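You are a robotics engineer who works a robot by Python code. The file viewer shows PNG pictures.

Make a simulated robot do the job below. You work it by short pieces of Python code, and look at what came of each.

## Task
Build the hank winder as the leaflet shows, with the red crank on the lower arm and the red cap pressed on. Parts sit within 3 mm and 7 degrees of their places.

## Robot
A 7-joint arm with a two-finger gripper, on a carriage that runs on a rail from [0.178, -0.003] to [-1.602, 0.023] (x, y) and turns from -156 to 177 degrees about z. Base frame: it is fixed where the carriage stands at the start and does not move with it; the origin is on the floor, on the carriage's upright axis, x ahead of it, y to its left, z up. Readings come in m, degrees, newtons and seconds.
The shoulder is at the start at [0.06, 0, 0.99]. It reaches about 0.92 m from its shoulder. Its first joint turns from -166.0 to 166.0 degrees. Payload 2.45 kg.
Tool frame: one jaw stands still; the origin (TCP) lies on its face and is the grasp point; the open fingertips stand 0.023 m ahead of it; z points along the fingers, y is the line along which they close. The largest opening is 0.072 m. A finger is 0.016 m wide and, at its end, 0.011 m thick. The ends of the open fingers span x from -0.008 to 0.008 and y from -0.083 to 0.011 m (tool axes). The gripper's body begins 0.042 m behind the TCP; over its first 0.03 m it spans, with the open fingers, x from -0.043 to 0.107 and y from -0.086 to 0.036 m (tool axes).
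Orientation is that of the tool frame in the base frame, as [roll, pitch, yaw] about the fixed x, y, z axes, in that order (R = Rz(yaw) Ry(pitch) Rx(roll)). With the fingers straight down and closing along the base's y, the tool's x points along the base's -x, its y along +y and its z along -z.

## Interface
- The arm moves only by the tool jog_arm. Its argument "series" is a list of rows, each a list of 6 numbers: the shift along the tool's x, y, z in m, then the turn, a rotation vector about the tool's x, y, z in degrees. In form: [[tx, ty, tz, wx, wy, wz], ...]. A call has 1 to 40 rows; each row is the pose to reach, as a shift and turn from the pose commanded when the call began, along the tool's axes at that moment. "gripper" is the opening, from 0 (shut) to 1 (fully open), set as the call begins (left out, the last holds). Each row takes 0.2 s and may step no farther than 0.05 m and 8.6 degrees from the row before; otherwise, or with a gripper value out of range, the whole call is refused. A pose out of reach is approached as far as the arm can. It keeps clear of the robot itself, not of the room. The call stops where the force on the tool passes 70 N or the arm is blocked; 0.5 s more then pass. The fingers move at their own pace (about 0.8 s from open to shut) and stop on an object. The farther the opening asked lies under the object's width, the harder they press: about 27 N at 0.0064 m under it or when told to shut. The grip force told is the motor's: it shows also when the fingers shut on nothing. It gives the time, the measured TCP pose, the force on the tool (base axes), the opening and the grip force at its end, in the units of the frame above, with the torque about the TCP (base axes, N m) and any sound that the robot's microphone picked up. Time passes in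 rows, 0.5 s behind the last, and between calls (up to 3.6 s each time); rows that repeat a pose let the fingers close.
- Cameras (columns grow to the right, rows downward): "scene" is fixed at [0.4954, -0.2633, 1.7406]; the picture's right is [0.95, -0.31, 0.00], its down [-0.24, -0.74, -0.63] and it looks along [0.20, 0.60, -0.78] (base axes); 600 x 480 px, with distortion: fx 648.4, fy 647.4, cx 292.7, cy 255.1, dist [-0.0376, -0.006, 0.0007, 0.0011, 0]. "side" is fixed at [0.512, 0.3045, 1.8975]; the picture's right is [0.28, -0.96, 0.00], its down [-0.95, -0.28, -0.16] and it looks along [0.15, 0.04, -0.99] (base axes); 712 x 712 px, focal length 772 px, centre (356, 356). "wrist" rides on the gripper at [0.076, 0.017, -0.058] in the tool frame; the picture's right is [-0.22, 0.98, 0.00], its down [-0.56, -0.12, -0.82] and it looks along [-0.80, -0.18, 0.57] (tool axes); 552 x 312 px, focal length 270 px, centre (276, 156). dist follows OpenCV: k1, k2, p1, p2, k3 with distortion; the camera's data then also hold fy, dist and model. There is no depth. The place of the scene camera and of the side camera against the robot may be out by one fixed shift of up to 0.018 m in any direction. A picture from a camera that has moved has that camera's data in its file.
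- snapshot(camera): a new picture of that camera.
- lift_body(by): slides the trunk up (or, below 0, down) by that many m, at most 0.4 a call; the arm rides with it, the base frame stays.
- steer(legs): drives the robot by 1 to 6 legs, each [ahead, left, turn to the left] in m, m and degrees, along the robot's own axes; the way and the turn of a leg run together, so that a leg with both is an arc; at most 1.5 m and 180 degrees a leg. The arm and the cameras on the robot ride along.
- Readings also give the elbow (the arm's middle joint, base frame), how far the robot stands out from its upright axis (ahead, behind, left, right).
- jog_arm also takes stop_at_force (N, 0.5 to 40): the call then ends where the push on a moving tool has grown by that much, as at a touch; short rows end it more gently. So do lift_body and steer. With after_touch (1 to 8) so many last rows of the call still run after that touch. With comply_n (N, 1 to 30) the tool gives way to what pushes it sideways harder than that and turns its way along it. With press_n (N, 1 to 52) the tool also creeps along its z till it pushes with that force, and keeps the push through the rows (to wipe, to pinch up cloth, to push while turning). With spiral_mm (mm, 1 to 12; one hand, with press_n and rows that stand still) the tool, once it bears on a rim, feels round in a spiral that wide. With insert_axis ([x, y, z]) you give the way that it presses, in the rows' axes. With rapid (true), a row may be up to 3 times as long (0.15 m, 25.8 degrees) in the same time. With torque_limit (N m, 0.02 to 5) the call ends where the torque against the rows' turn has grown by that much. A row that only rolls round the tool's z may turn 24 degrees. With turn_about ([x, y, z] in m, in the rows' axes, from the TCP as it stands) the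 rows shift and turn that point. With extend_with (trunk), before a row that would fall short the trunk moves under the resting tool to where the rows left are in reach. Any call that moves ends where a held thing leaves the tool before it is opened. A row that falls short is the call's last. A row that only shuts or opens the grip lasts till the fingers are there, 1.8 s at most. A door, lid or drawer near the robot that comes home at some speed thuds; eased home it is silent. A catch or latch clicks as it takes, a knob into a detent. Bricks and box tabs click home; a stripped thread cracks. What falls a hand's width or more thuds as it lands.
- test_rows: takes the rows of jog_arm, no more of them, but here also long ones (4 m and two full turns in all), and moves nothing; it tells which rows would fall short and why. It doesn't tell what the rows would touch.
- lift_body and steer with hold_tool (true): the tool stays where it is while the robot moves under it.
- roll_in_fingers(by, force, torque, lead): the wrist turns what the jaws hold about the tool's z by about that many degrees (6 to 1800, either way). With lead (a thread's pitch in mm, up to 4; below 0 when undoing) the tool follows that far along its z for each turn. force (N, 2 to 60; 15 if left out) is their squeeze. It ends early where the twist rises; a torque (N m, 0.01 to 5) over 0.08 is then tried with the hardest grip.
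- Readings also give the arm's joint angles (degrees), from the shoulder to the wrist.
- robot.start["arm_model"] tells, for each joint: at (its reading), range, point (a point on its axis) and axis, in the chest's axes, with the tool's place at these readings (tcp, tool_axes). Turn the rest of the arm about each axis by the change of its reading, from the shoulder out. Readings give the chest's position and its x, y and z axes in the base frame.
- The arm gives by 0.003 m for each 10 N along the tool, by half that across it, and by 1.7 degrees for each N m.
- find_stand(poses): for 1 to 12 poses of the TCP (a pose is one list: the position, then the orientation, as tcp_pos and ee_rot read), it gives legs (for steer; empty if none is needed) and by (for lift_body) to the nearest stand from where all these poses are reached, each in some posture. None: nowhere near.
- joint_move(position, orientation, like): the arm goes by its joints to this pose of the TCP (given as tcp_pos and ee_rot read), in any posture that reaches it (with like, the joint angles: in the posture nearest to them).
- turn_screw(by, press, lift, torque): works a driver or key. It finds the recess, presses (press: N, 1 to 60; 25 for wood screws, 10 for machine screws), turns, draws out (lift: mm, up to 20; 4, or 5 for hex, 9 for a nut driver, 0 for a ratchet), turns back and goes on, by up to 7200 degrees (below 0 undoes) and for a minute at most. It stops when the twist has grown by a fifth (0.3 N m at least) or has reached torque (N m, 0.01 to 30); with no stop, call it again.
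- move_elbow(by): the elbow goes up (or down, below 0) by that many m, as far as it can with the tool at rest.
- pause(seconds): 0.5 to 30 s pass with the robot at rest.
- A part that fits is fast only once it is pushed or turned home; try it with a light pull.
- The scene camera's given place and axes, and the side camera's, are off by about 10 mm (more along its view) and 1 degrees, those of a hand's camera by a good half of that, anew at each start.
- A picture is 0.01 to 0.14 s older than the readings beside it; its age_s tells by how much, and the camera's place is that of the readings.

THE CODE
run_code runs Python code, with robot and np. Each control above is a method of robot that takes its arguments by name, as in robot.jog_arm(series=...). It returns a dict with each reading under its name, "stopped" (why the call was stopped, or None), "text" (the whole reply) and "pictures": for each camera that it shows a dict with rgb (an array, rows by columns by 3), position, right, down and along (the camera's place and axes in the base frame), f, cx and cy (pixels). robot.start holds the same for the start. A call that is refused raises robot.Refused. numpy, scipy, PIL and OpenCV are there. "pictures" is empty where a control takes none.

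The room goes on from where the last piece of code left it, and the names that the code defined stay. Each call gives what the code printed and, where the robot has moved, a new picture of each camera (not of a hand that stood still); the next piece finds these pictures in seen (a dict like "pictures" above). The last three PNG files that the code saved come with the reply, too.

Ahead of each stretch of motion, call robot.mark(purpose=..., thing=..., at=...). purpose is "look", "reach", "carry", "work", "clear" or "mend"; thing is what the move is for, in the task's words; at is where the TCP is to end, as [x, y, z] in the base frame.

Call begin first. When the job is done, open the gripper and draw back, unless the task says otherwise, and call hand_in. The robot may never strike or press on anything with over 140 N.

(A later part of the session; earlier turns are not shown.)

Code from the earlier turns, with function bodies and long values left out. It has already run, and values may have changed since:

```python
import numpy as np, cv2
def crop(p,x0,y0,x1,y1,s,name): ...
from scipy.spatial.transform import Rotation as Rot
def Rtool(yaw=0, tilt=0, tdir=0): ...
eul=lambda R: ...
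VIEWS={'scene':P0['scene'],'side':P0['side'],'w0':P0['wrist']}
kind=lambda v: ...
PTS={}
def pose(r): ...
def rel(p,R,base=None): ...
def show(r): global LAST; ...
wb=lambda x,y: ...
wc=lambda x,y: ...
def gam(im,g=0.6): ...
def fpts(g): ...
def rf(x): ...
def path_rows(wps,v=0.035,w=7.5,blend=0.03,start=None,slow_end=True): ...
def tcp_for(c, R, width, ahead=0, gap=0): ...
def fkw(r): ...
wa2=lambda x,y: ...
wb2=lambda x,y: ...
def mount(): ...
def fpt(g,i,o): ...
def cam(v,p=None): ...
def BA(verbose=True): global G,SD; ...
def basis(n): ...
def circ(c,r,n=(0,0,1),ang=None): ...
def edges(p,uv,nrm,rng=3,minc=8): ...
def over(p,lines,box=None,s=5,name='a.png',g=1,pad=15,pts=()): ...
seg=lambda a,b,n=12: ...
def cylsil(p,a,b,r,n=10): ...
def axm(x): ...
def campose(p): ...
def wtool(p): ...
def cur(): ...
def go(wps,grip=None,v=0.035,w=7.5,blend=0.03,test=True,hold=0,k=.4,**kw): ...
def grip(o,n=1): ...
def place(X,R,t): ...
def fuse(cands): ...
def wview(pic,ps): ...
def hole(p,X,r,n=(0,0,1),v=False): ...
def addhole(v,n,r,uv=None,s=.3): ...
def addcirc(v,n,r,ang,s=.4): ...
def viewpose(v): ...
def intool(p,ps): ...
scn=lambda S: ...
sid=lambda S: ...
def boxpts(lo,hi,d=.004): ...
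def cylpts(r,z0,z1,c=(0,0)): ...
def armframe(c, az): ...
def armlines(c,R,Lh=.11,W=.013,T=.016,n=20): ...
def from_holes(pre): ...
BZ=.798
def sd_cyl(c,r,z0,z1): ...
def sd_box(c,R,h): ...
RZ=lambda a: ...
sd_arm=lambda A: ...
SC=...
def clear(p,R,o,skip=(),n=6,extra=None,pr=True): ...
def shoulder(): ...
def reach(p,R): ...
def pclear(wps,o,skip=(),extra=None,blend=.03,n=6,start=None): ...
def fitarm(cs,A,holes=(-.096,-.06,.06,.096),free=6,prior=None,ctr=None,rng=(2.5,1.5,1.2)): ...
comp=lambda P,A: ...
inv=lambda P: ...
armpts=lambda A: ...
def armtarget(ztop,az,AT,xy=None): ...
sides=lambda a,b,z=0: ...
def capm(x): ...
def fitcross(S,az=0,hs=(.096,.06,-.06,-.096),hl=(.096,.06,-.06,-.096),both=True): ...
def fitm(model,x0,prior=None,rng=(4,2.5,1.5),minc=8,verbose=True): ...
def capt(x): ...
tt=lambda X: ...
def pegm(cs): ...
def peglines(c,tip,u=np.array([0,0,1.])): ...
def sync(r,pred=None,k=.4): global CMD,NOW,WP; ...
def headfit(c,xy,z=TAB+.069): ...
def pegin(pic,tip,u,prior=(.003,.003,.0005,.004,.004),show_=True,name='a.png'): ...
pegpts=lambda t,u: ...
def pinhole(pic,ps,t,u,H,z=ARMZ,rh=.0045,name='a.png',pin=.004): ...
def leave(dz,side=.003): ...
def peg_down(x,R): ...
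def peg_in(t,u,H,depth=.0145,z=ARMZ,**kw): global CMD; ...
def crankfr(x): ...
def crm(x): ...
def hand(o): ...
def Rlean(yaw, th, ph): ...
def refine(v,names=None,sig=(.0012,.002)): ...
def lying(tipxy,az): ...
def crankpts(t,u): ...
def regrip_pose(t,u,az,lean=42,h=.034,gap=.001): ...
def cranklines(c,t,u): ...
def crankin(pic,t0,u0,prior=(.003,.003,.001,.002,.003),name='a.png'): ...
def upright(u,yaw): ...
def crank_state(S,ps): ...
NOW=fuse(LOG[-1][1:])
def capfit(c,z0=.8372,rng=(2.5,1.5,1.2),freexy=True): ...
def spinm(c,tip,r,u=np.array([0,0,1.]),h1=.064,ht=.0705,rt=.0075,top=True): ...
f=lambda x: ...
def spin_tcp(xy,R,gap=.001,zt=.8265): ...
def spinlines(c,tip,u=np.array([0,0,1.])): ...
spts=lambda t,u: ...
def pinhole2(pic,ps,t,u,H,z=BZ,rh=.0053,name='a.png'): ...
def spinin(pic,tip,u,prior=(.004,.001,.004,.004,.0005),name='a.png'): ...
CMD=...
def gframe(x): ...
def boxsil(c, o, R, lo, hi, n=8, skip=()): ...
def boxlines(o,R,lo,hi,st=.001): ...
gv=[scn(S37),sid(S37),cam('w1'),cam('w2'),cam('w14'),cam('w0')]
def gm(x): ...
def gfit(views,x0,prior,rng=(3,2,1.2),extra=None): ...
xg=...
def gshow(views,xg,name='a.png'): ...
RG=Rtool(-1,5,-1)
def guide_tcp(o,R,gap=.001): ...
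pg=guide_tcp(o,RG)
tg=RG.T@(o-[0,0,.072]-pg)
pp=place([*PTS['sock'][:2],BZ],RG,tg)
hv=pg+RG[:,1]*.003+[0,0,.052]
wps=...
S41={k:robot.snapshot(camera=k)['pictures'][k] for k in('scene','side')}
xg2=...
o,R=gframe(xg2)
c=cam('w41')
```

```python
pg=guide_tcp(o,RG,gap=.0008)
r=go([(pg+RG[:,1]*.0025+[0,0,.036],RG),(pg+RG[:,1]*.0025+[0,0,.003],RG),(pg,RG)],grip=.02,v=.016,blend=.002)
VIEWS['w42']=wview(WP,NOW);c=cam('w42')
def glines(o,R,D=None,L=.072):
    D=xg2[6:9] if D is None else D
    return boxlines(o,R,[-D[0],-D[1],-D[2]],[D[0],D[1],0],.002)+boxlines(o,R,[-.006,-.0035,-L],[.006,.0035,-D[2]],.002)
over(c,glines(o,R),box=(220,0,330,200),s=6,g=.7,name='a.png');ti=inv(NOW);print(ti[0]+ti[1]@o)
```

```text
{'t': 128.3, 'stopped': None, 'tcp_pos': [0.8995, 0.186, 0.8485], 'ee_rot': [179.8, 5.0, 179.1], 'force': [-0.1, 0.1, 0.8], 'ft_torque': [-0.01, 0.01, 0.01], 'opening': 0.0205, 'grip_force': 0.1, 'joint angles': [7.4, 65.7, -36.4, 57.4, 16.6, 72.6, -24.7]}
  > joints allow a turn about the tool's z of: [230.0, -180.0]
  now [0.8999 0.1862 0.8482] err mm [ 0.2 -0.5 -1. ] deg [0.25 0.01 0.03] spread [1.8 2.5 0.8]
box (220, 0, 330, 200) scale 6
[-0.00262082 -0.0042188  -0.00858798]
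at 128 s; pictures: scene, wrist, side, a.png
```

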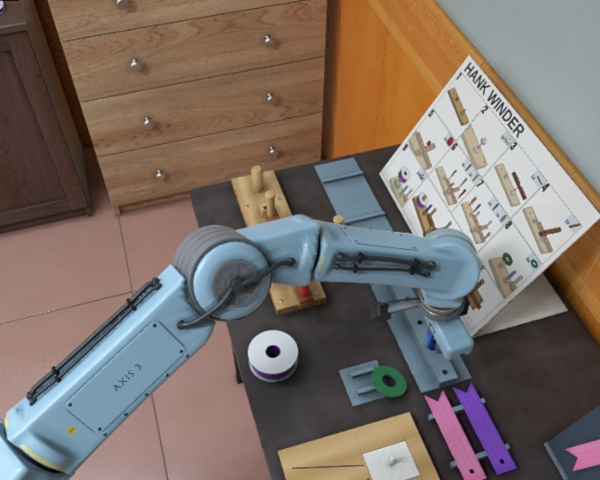

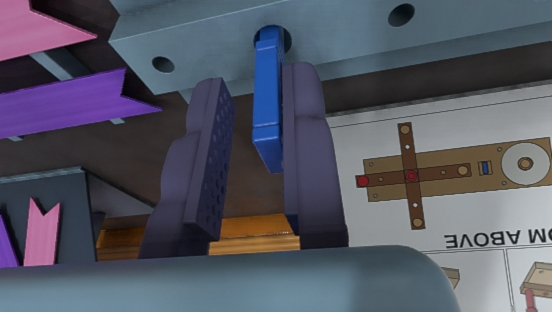

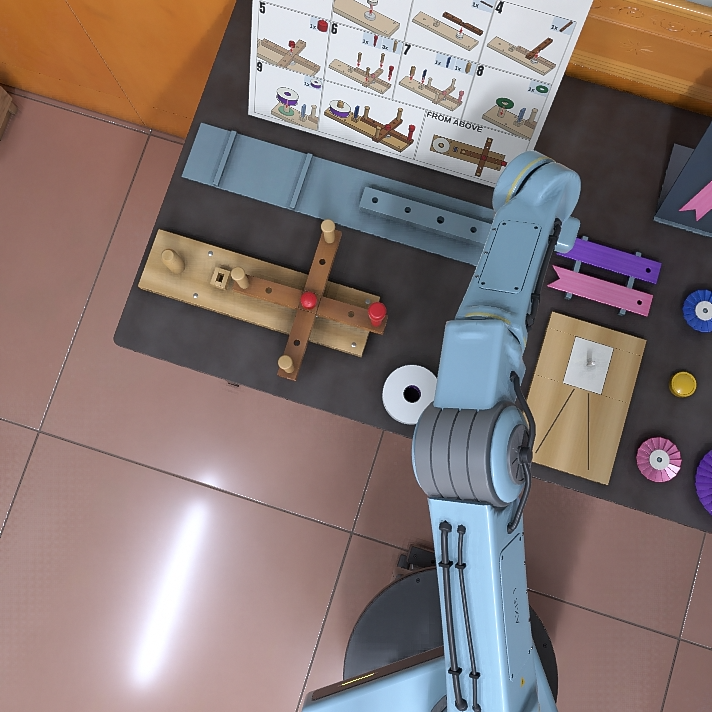

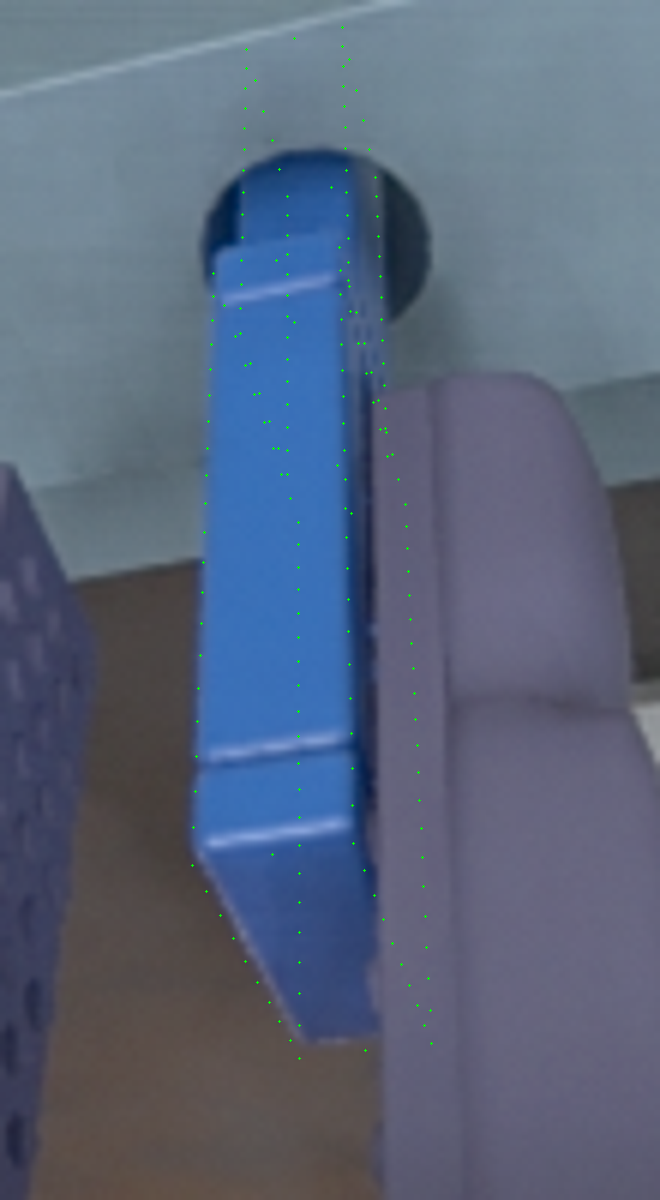

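```python
grip(.0)
VIEWS['w43']=wview(WP,NOW);c=cam('w43')
over(c,glines(o,R),box=(220,0,330,200),s=6,g=.7,name='a.png')
ti=inv(NOW);og=ti[0]+ti[1]@o;Rg=ti[1]@R;og[1]=-.003
gpts=lambda og,Rg:np.vstack([og+boxpts([-.011,-.004,-.044],[.011,.004,0],.004)@Rg.T,og+boxpts([-.006,-.0035,-.073],[.006,.0035,-.044],.003)@Rg.T])
tg=og-Rg[:,2]*.073
SK=PTS['sock'].copy();RG2=Rtool(-.85,5,-.85)
ph=place([*SK[:2],SK[2]+.006],RG2,tg);p0=NOW[0];print(ph)
RGm=Rtool(-1,10,-1)
wps=[(p0+[0,0,.03],RG),(p0+[-.005,.01,.075],RG),(np.array([.81,.34,.985]),RGm),(np.array([.755,.50,.975]),Rtool(-1,12,-1)),(np.array([.737,.566,.95]),Rtool(-1,11,-1)),(ph+[0,0,.02],RG2),(ph,RG2)]
SC.pop('guide',None)
pclear(wps,.007,skip=(('held','rack'),('held','tray'),('held','table')),extra=gpts(og,Rg),blend=.015,n=9)
```

```text
{'t': 129.0, 'stopped': None, 'tcp_pos': [0.8996, 0.186, 0.8484], 'ee_rot': [-179.8, 4.7, 179.0], 'force': [0.0, -0.1, -0.1], 'ft_torque': [0.0, 0.03, 0.01], 'opening': 0.0077, 'grip_force': 26.9, 'joint angles': [7.3, 65.9, -36.6, 57.1, 16.2, 73.1, -24.5]}
  > mean force: [0.02, 0.08, -0.11]
  > joints allow a turn about the tool's z of: [230.0, -180.0]
  now [0.8998 0.1859 0.8485] err mm [-0.1 -0.4 -0.1] deg [-0.24  0.23 -0.04] spread [1.  0.6 2.1]
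box (220, 0, 330, 200) scale 6
[0.72394937 0.56304917 0.8841899 ]
  path: reach 0.7288 [(5.6, 'held', 'sock'), (11.2, 'mov', 'peg1'), (17.1, 'held', 'peg1'), (21.5, 'held', 'board'), (22.1, 'held', 'lo'), (27.9, 'mov', 'rack'), (28.0, 'fix', 'rack'), (28.3, 'held', 'peg2'), (28.5, 'mov', 'lo')]
at 129 s; pictures: scene, wrist, side, a.png
```

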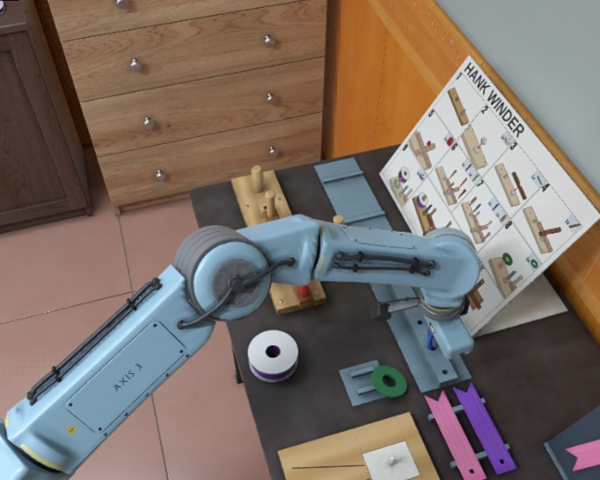

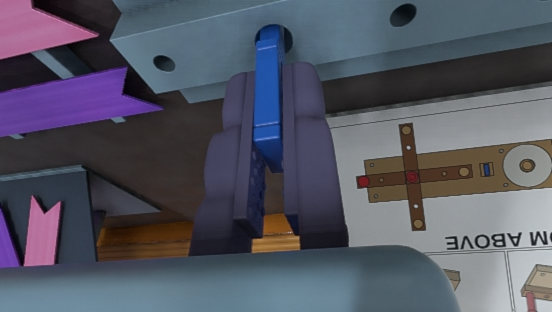

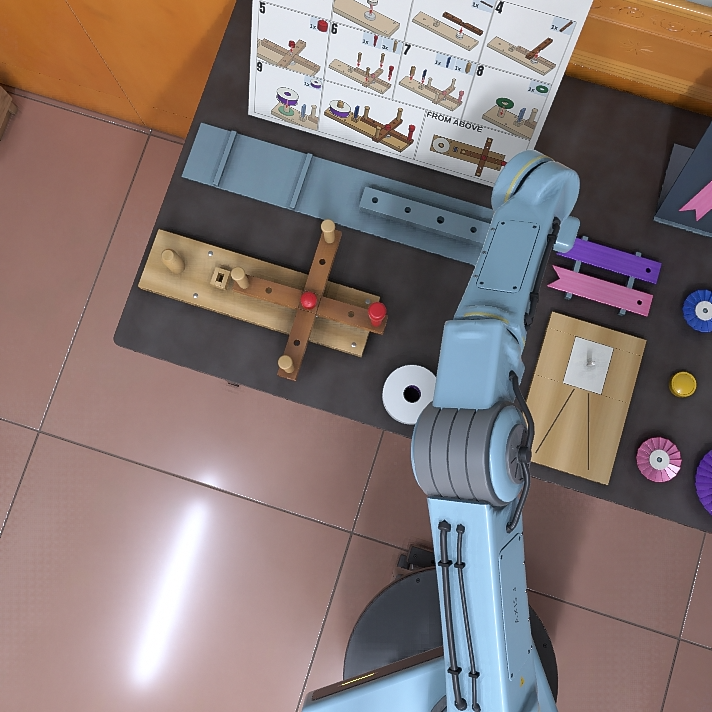

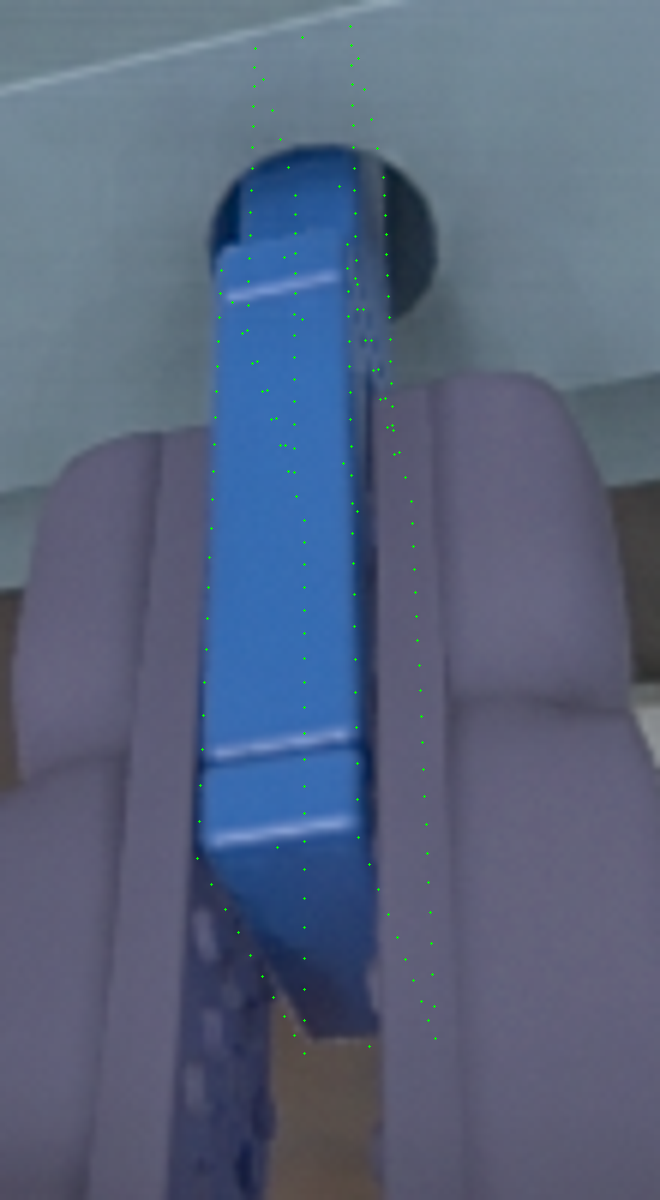

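```python
og[1]=-.0039;og[2]+=.0005;tg=og-Rg[:,2]*.073
ph=place([*SK[:2],SK[2]+.009],RG2,tg);print(ph)
wps=[(p0+[0,0,.03],RG),(p0+[-.005,.01,.075],RG),(np.array([.81,.34,.985]),RGm),(np.array([.757,.50,.975]),Rtool(-1,13,-1)),(np.array([.739,.566,.948]),Rtool(-1,13,-1)),(ph+[.002,0,.018],Rtool(-1,7,-1)),(ph,RG2)]
pclear(wps,.008,skip=(('held','rack'),('held','tray'),('held','table')),extra=gpts(og,Rg),blend=.015,n=5)
robot.mark(purpose='carry',thing='blue guide',at=(ph-[0,0,.024]).tolist())
r=go(wps,blend=.015)
VIEWS['w44']=wview(WP,NOW);c=cam('w44')
RB=Rot.from_euler('z',-.85,degrees=True).as_matrix()
ow,Rw=NOW[0]+NOW[1]@og,NOW[1]@Rg
over(c,glines(ow,Rw,np.array([.011,.004,.043]),.073)+boxlines(SK,RB,[-.0065,-.0045,0],[.0065,.0045,.00001]),box=(210,0,330,90),s=10,g=.7,name='a.png')
crop(gam(WP['rgb'],.7),210,0,330,90,10,'b.png')
```

```text
[0.72391914 0.56394972 0.887688  ]
  path: reach 0.7257 [(8.6, 'held', 'sock'), (11.1, 'mov', 'peg1'), (20.2, 'held', 'peg1'), (22.1, 'held', 'lo'), (24.5, 'held', 'board')]
{'t': 133.1, 'stopped': None, 'tcp_pos': [0.7242, 0.5637, 0.8861], 'ee_rot': [-179.6, 5.0, 178.9], 'force': [0.8, 0.2, 0.7], 'ft_torque': [0.0, 0.02, 0.01], 'opening': 0.0077, 'grip_force': 26.7, 'joint angles': [-21.8, 73.1, -41.6, 31.8, 8.2, 94.2, 9.7]}
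  > joints allow a turn about the tool's z of: [170.0, -190.0]
  now [0.7246 0.5638 0.886 ] err mm [ 1.  -0.3 -1.8] deg [-0.28  0.   -0.26] spread [1.  3.3 0.9]
box (210, 0, 330, 90) scale 10
at 133 s; pictures: scene, wrist, side, a.png, b.png
```

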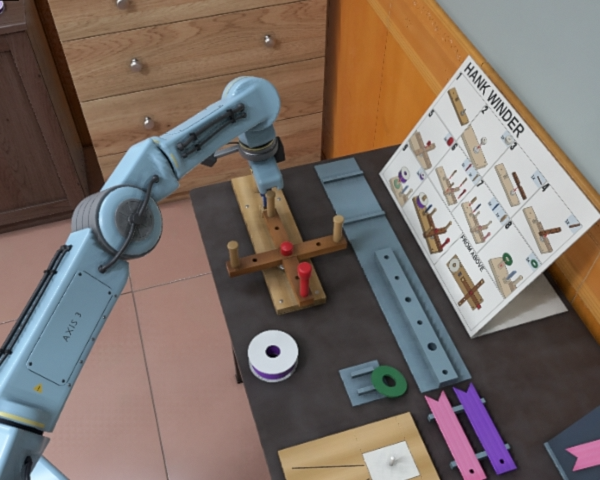

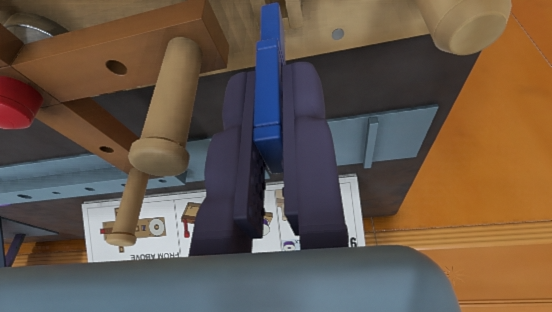

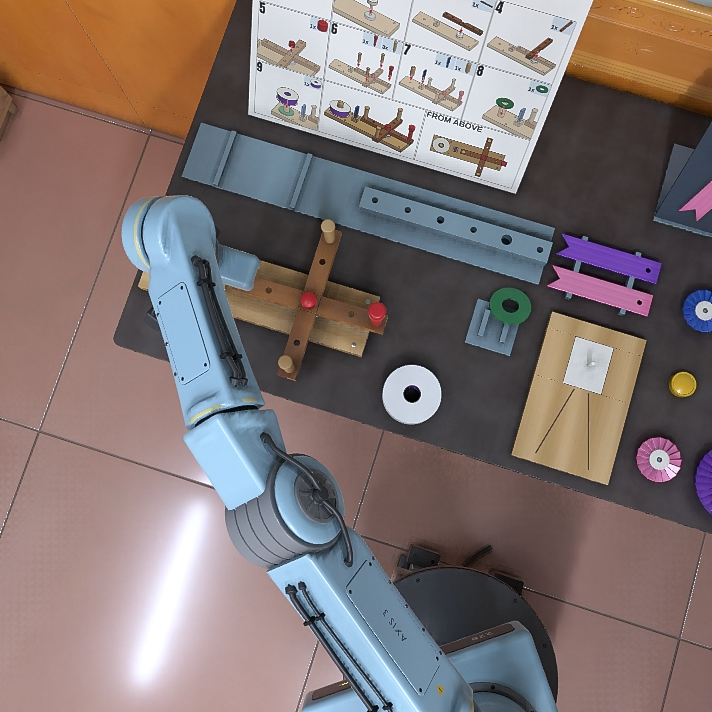

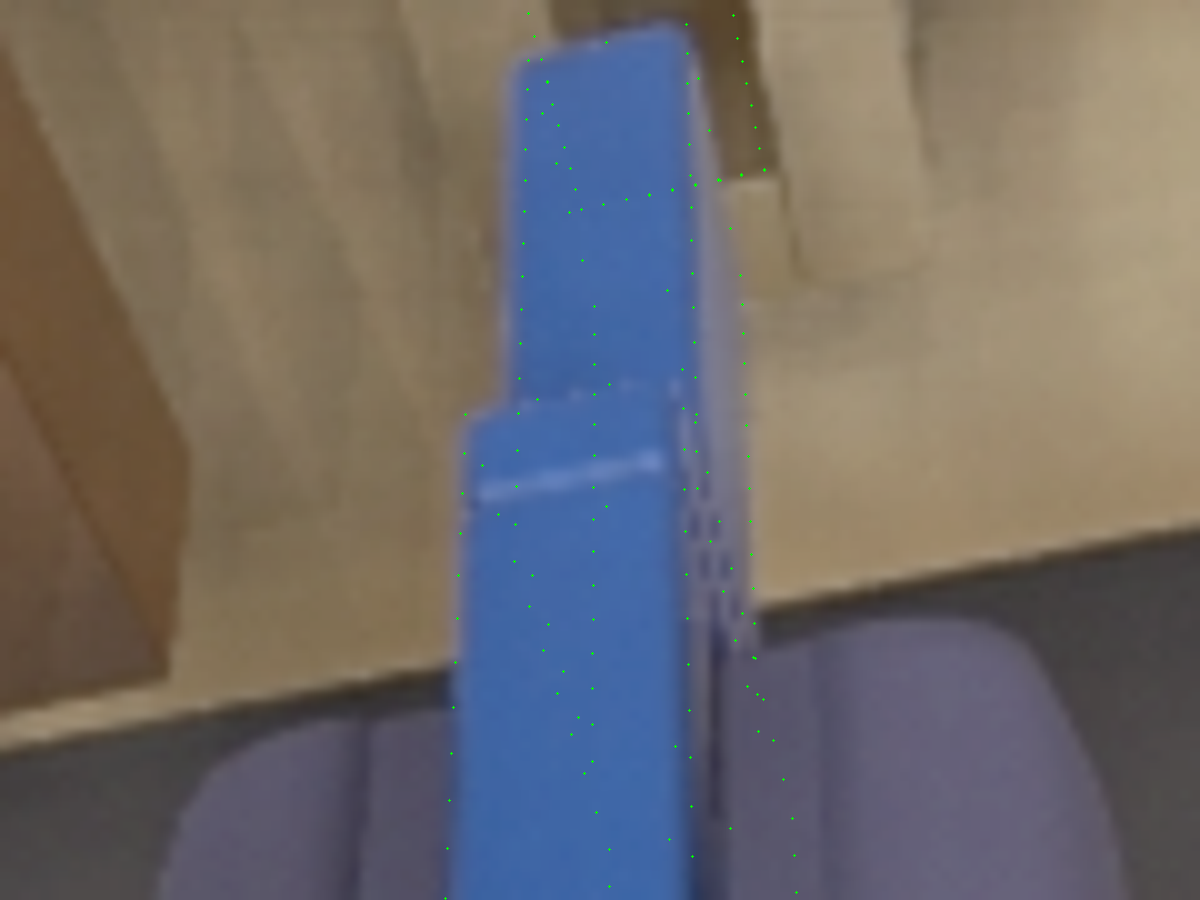

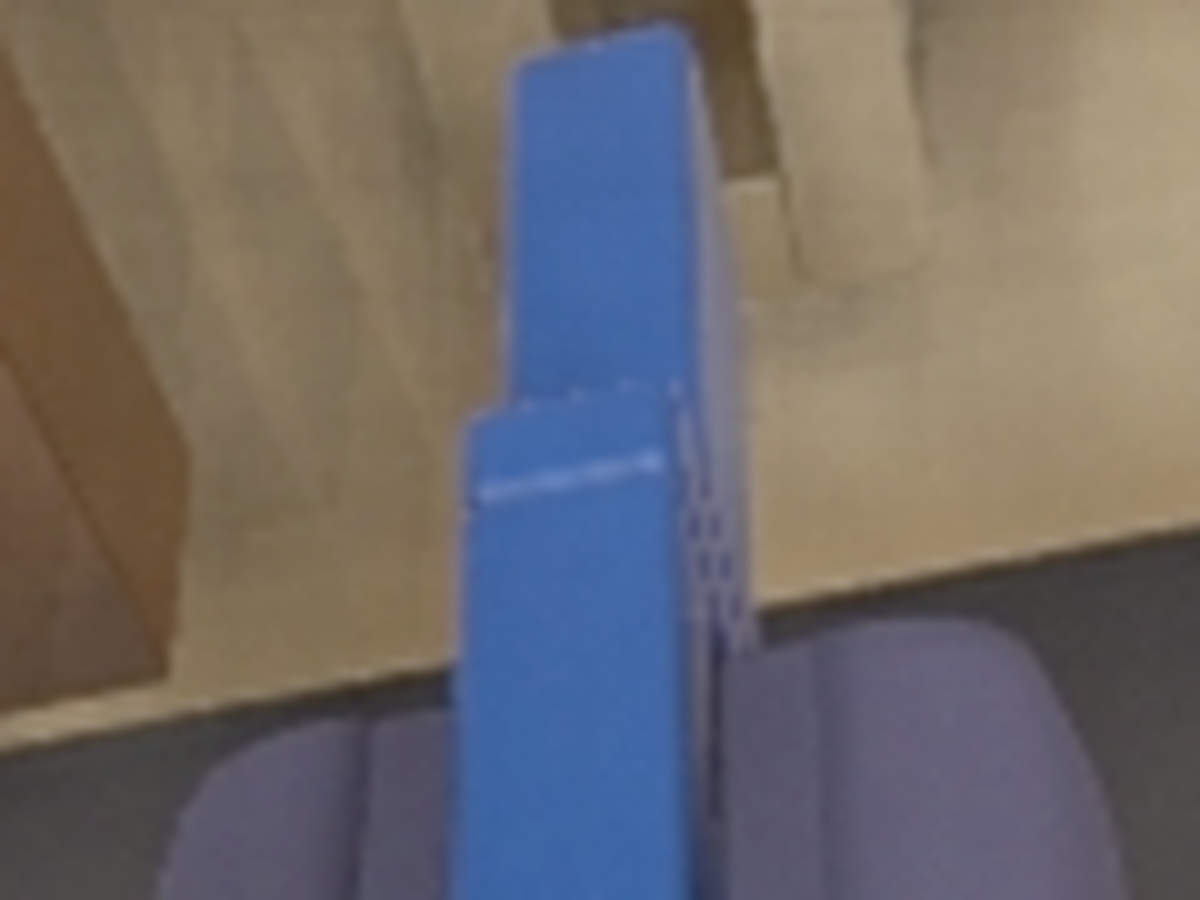

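```python
def gin(pic,og,Rg,P,prior,name='a.png'):
    # P: frame half width, half thickness, frame height, tenon half width, length ; guide x points away from the camera
    ct=wtool(pic)
    def fr(x): return og+Rg@x[:3],Rg@Rot.from_rotvec(x[3:6]*10).as_matrix(),P+x[6:]
    def m(x):
        o,R,(w,h,f,tw,L)=fr(x);s=lambda a,b,n:(ct,seg(o+R@np.array(a),o+R@np.array(b),n))
        return [s([-w,-h,-.031],[-w,-h,-f+.002],8),s([-tw,-h,-f-.008],[-tw,-h,-L+.003],16),s([-tw,-.003,-L],[-tw,.003,-L],8),s([tw,h,-f-.003],[tw,h,-L+.003],12),s([-tw+.003,h,-L],[tw-.002,h,-L],6),s([-w,-h,-.002],[-w,-h,-.028],10),s([-w,-.003,-f],[-w,-.002,-f],2),s([-w+.003,-h,0],[w-.003,-h,0],8),s([w,-.003,0],[w,0,0],4)]
    x=fitm(m,np.zeros(11),prior=prior,rng=(2.5,1.5,1.2),minc=5);o,R,P2=fr(x)
    over(ct,[l for _,l in m(x)],box=(230,0,310,190),s=7,g=.7,name=name);return o,R,P2
P=np.array([.011,.004,.043,.006,.073])
og2,Rg2,P2=gin(WP,og,Rg,P,[.0006,.0005,.001,.0005,.0005,.001,.0002,.0001,.002,.001,.002])
print(og,og2,P2,np.degrees(Rot.from_matrix(Rg.T@Rg2).as_rotvec()));print('world',eul(NOW[1]@Rg2))
# socket in all views
def sockm(c,x,which):
    o=np.array(x[:3]);a,b,A,B=x[3:7];s=lambda p,q,n:(c,seg(o+RB@np.r_[p,0],o+RB@np.r_[q,0],n));E={'+y':([-a+.001,b],[a-.001,b],10),'-y':([-a+.001,-b],[a-.001,-b],10),'+x':([a,-b+.001],[a,b-.001],7),'-x':([-a,-b+.001],[-a,b-.001],7),
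      'O+y':([-A+.002,B],[A-.002,B],12),'O+x':([A,-B+.002],[A,B-.002],12),'O-x':([-A,-B+.002],[-A,B-.002],12),'O-y':([-A+.002,-B],[A-.002,-B],12)}
    return [s(*E[k]) if isinstance(k,str) else s(*k) for k in which]
xk=fitm(lambda x:sockm(cam('w23'),x,['+y','-y','+x','-x','O+y','O+x','O-x']),[*SK,.0065,.0045,.0125,.0105],prior=[.002,.002,.0001,.001,.001,.002,.002],rng=(3,2,1.2),minc=4)
over(cam('w23'),[l for _,l in sockm(cam('w23'),xk,['+y','-y','+x','-x','O+y','O+x','O-x'])],s=12,name='b.png');
```

```text
fit [ 0.0003 -0.0001 -0.0005 -0.0005  0.0002 -0.0015 -0.0003 -0.0001  0.0002  0.      0.0002] n [8, 16, 8, 11, 6, 10, 2, 7, 4] med 0.33
box (230, 0, 310, 190) scale 7
[-0.00264326 -0.0039     -0.00775921] [-0.00291451 -0.00396599 -0.00724484] [0.01074173 0.00394277 0.04317147 0.00604484 0.07315344] [-0.30546426  0.14043927 -0.8652368 ]
world [-0.23120522290642279, -0.1619956899091314, -1.6987971136834559]
fit [0.7264 0.56   0.8136 0.0064 0.0044 0.0129 0.0108] n [10, 10, 7, 7, 12, 12, 7] med 0.16
box (340, 0, 432, 56) scale 12
at 133 s; pictures: a.png, b.png
```

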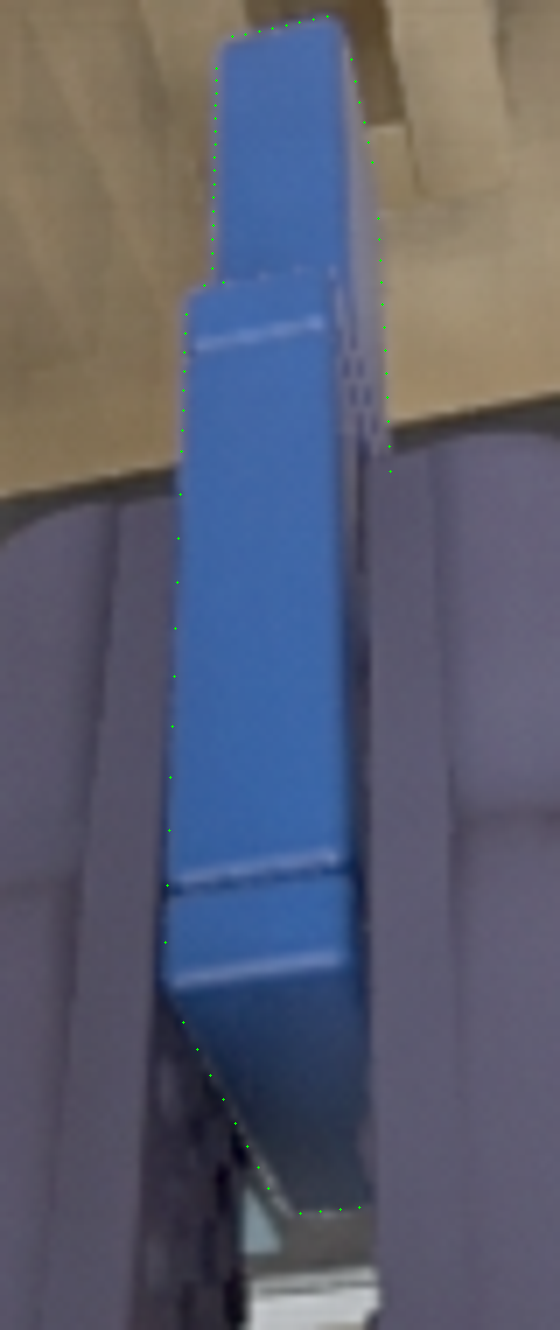

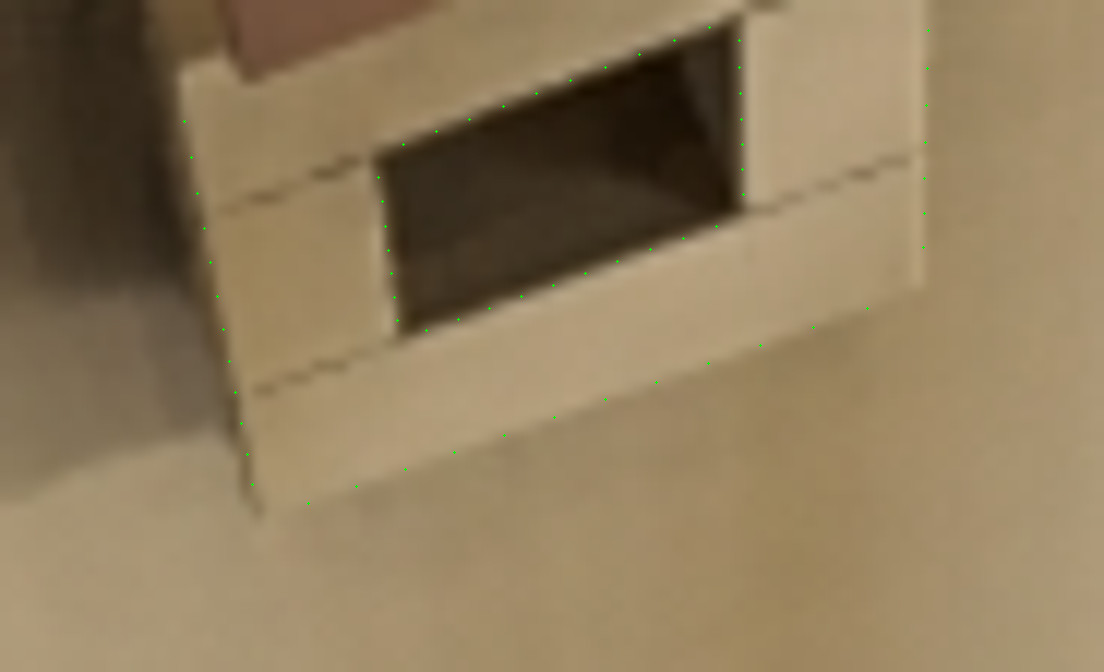

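```python
og2,Rg2,P2=gin(WP,og,Rg,P,[.0006,.0005,.001,.0005,.0005,.0001,.0002,.0001,.002,.001,.002],name='c.png')
tg=og2-Rg2[:,2]*P2[4];print(tg,P2)
def sockoff(c,S0,near=False,name='a.png'):
    a,b=.0065,.0045
    W=[([-.003 if not near else -.005,b],[a-.001,b],12),([a,.002],[a,b-.0005],4),([-.003,.011],[.006,.011],8),([-a+.0003,-b],[-a+.002,-b],3)]+([([-a,-.0035],[-a,.0035],8)] if near else [])
    x=fitm(lambda x:sockm(c,np.r_[x,S0[2],a,b,.013,.011],W),S0[:2],prior=[.002,.002],rng=(3,2,1.2),minc=4)
    ow,Rw=NOW[0]+NOW[1]@og2,NOW[1]@Rg2
    over(c,boxlines(ow,Rw,[-P2[3],-.004,-P2[4]],[P2[3],.004,-P2[4]+.01])+boxlines(np.r_[x,S0[2]],RB,[-a,-b,0],[a,b,1e-5])+boxlines(np.r_[x,S0[2]],RB,[-.013,-.011,0],[.013,.011,1e-5]),box=(240,0,310,45),s=16,g=.7,name=name)
    tw=NOW[0]+NOW[1]@tg;print('tip',tw.round(4),'socket',x.round(4));return np.r_[x,S0[2]]-tw
d=sockoff(cam('w44'),SK);print(d)
```

```text
fit [ 0.0005 -0.     -0.0005 -0.0006  0.0003 -0.     -0.0004 -0.0001  0.0006 -0.0001  0.0006] n [8, 16, 8, 11, 6, 10, 2, 7, 4] med 0.36
box (230, 0, 310, 190) scale 7
[ 0.00314185 -0.00402646  0.06611394] [0.01061301 0.00390979 0.04359159 0.00593273 0.07358348]
fit [0.7265 0.5612] n [9, 4, 5, 0] med 0.27
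box (240, 0, 310, 45) scale 16
tip [0.7271 0.5595 0.8199] socket [0.7265 0.5612]
[-0.00063478  0.00172356 -0.00626035]
at 133 s; pictures: c.png, a.png
```

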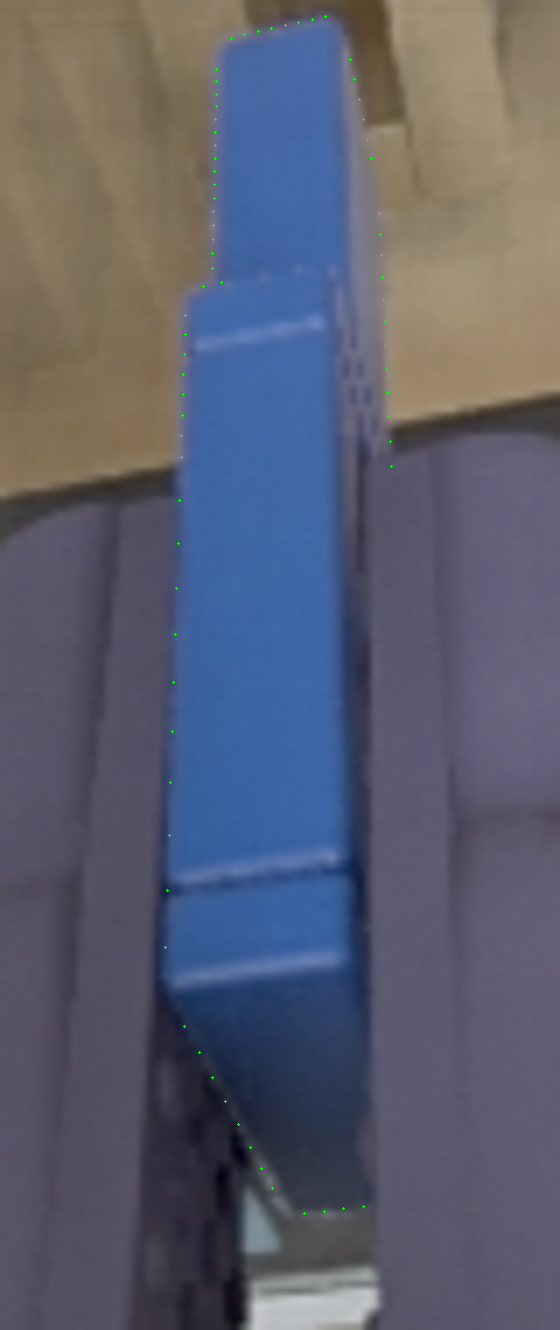

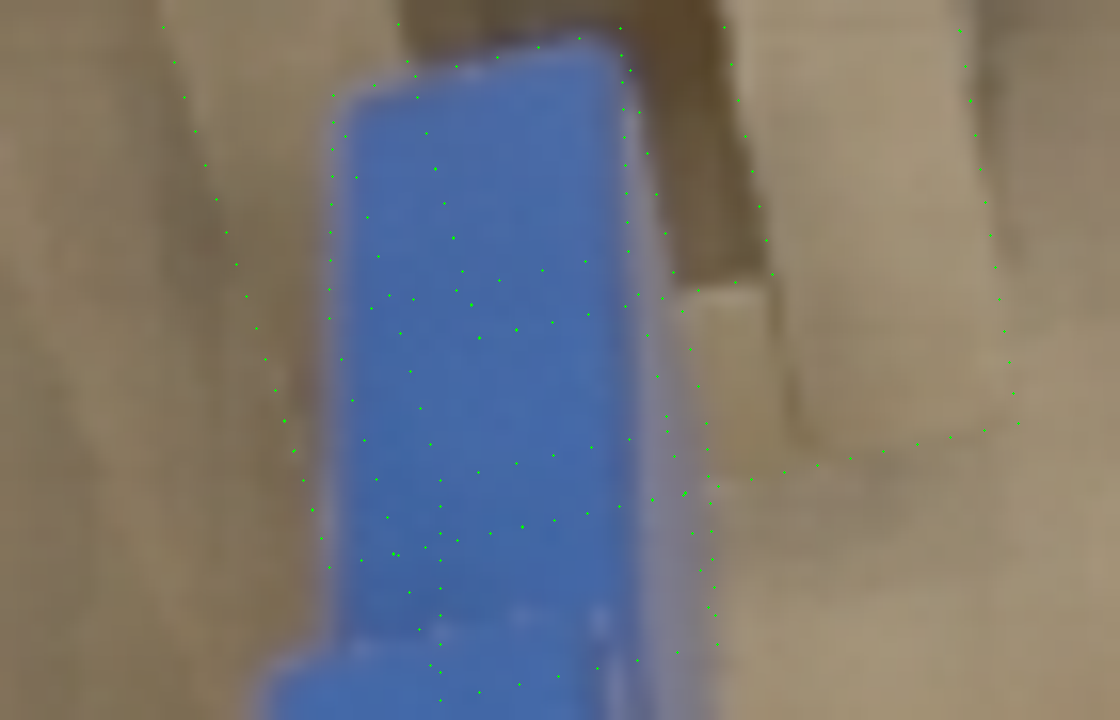

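```python
SK2=NOW[0]+NOW[1]@tg+d
CMD=NOW;p0,R0=CMD
r=go([(p0+[d[0]*.9,d[1]*.9,d[2]+.0022],R0)],v=.004,k=1)
VIEWS['w45']=wview(WP,NOW);d=sockoff(cam('w45'),SK2,near=True);print(d,eul(NOW[1]@Rg2))
```

```text
{'t': 134.0, 'stopped': None, 'tcp_pos': [0.7237, 0.5663, 0.8818], 'ee_rot': [-179.7, 5.1, 178.9], 'force': [0.0, -0.4, 0.0], 'ft_torque': [-0.01, 0.0, -0.04], 'opening': 0.0077, 'grip_force': 26.8, 'joint angles': [-21.8, 73.7, -41.5, 31.1, 8.3, 94.1, 10.1]}
  > joints allow a turn about the tool's z of: [170.0, -190.0]
  now [0.724  0.5658 0.8819] err mm [-0.   0.8 -0.1] deg [-0.02 -0.07  0.01] spread [1.1 1.5 1.5]
fit [0.7265 0.5613] n [4, 2, 7, 3, 0] med 0.31
box (240, 0, 310, 45) scale 16
tip [0.7266 0.5615 0.8158] socket [0.7265 0.5613]
[-0.00010816 -0.00024722 -0.00214428] [-0.2892354063944945, -0.19914880875405533, -0.8430999963371703]
at 134 s; pictures: scene, wrist, side, a.png
```

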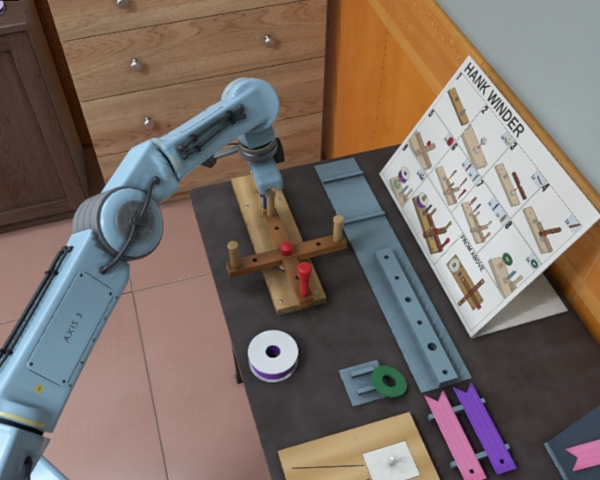

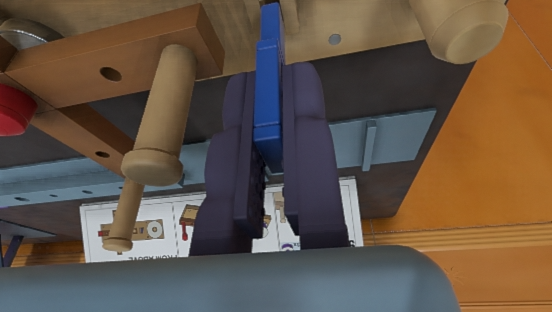

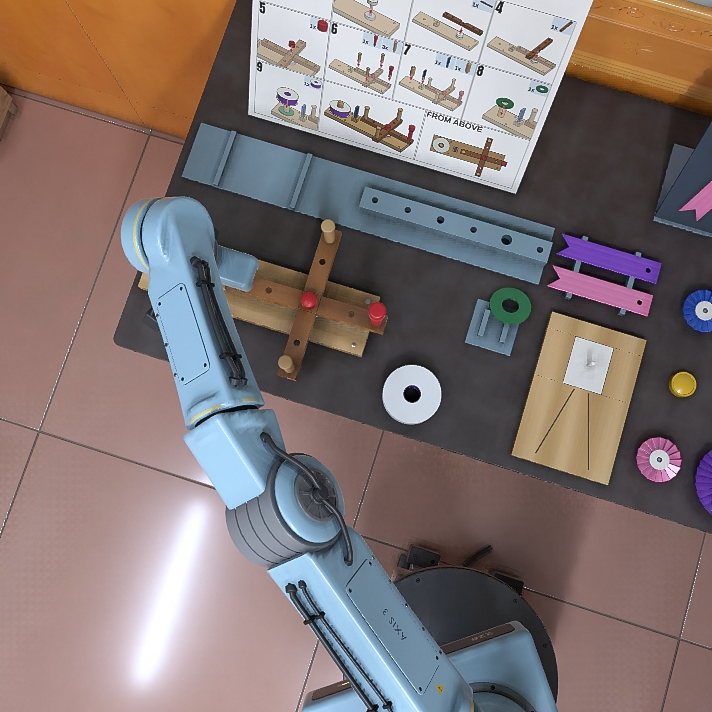

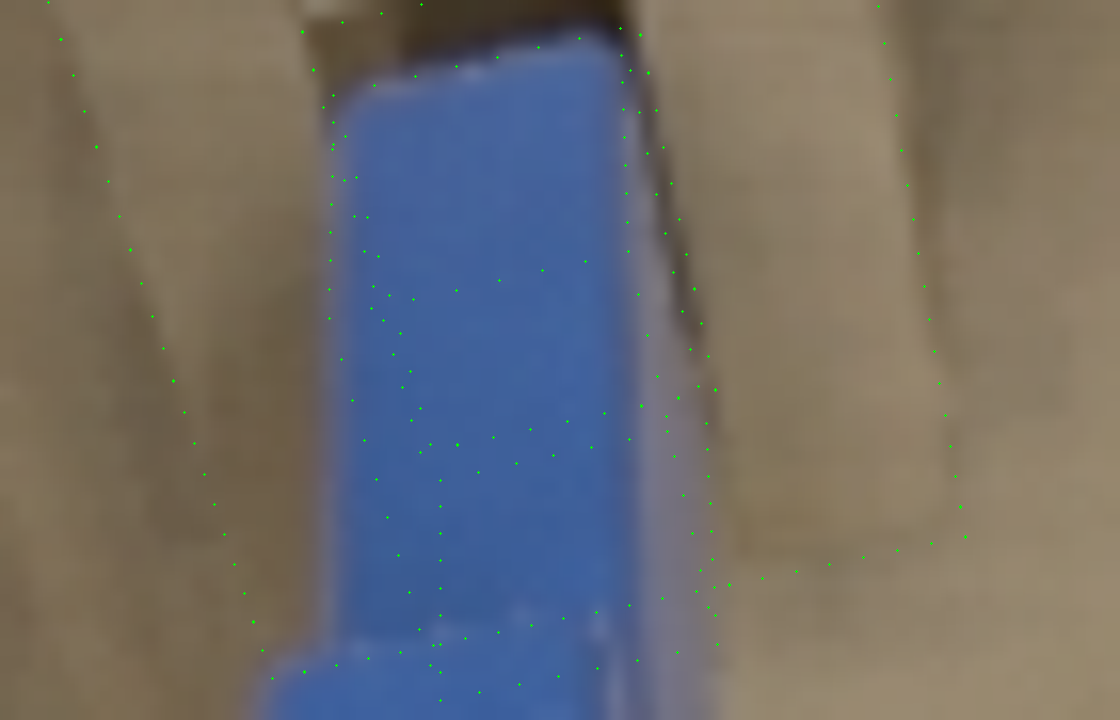

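```python
CMD=NOW;p0,R0=CMD
r=go([(p0+[-.0004,-.0003,-.001],R0),(p0+[-.0004,-.0003,-.0185],R0)],v=.003,blend=.0003,stop_at_force=3.5)
print('tip',NOW[0]+NOW[1]@tg);crop(gam(WP['rgb'],.7),230,0,320,60,12,'a.png')
```

```text
{'t': 135.3, 'stopped': "stopped in row 4: the force on the tool changed by as much as was asked; the commanded pose now lies on the row's line, as far along as the tool got", 'tcp_pos': [0.7236, 0.5645, 0.8788], 'ee_rot': [-179.7, 5.2, 179.0], 'force': [1.3, -0.4, 0.0], 'ft_torque': [-0.01, -0.04, -0.01], 'opening': 0.0077, 'grip_force': 26.8, 'joint angles': [-22.0, 73.8, -41.3, 31.7, 8.5, 93.1, 10.4]}
  > joints allow a turn about the tool's z of: [170.0, -200.0]
  > stopped in row 4: the force on the tool changed by as much as was asked; the commanded pose now lies on the row's line, as far along as the tool got
  now [0.7238 0.5653 0.8779] to target mm [ 0.2 -0.3 14.5]
tip [0.72661005 0.56085546 0.81179981]
at 135 s; pictures: scene, wrist, side, a.png
```

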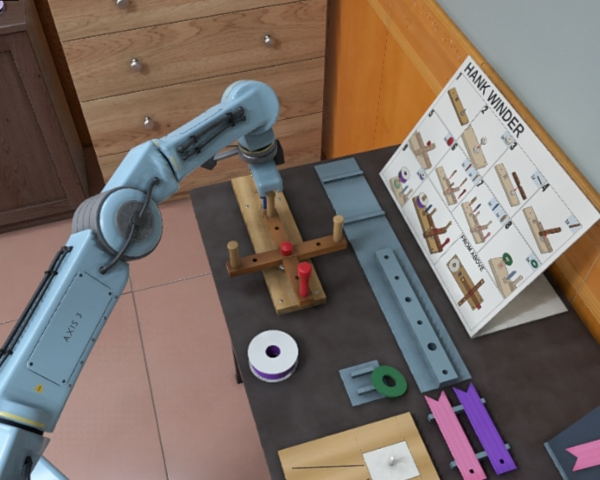

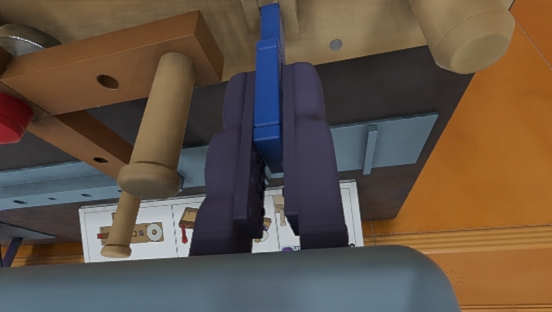

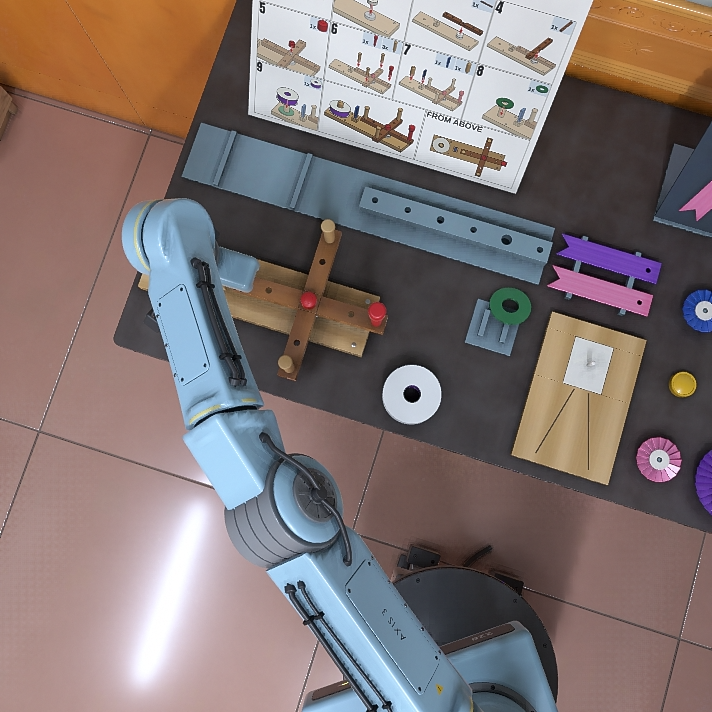

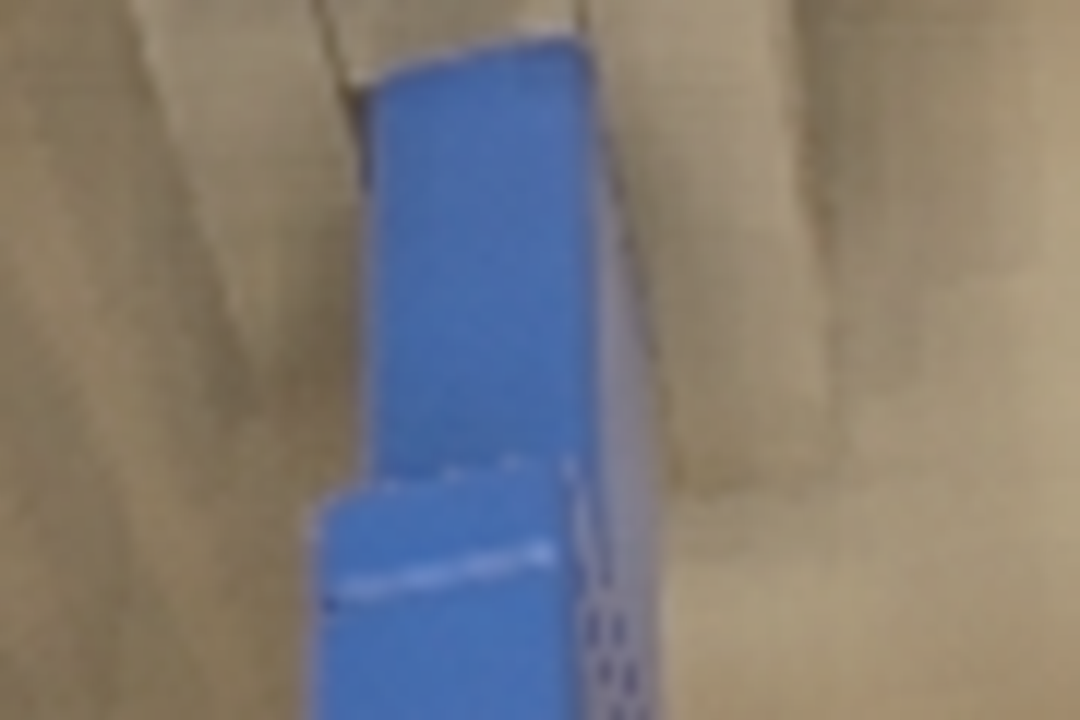

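```python
CMD=NOW;p0,R0=CMD
r=go([(p0+[.0005,.0001,-.002],R0),(p0+[.0005,.0001,-.0155],R0)],v=.003,blend=.0003,stop_at_force=6)
print('tip',NOW[0]+NOW[1]@tg);VIEWS['w46']=wview(WP,NOW)
og3,Rg3,P3=gin(WP,og2,Rg2,P2,[.0006,.0005,.002,.0005,.001,.0001,.00001,.00001,.00001,.00001,.00001],name='a.png')
```

```text
{'t': 137.1, 'stopped': None, 'tcp_pos': [0.7234, 0.5648, 0.8619], 'ee_rot': [-179.5, 5.1, 179.0], 'force': [0.9, -2.2, 1.7], 'ft_torque': [-0.15, -0.05, -0.01], 'opening': 0.0077, 'grip_force': 26.8, 'joint angles': [-21.9, 75.0, -40.9, 31.8, 9.0, 91.6, 11.2]}
  > joints allow a turn about the tool's z of: [170.0, -200.0]
  now [0.7245 0.5652 0.8618] err mm [ 0.3 -0.3 -0.7] deg [-0.23  0.03 -0.04] spread [1.5 2.3 0.5]
tip [0.72726719 0.56054852 0.79574406]
fit [ 0.     -0.      0.0001  0.      0.0004  0.      0.      0.     -0.     -0.      0.    ] n [8, 7, 0, 9, 2, 10, 2, 8, 4] med 0.36
box (230, 0, 310, 190) scale 7
at 137 s; pictures: scene, wrist, side, a.png
```

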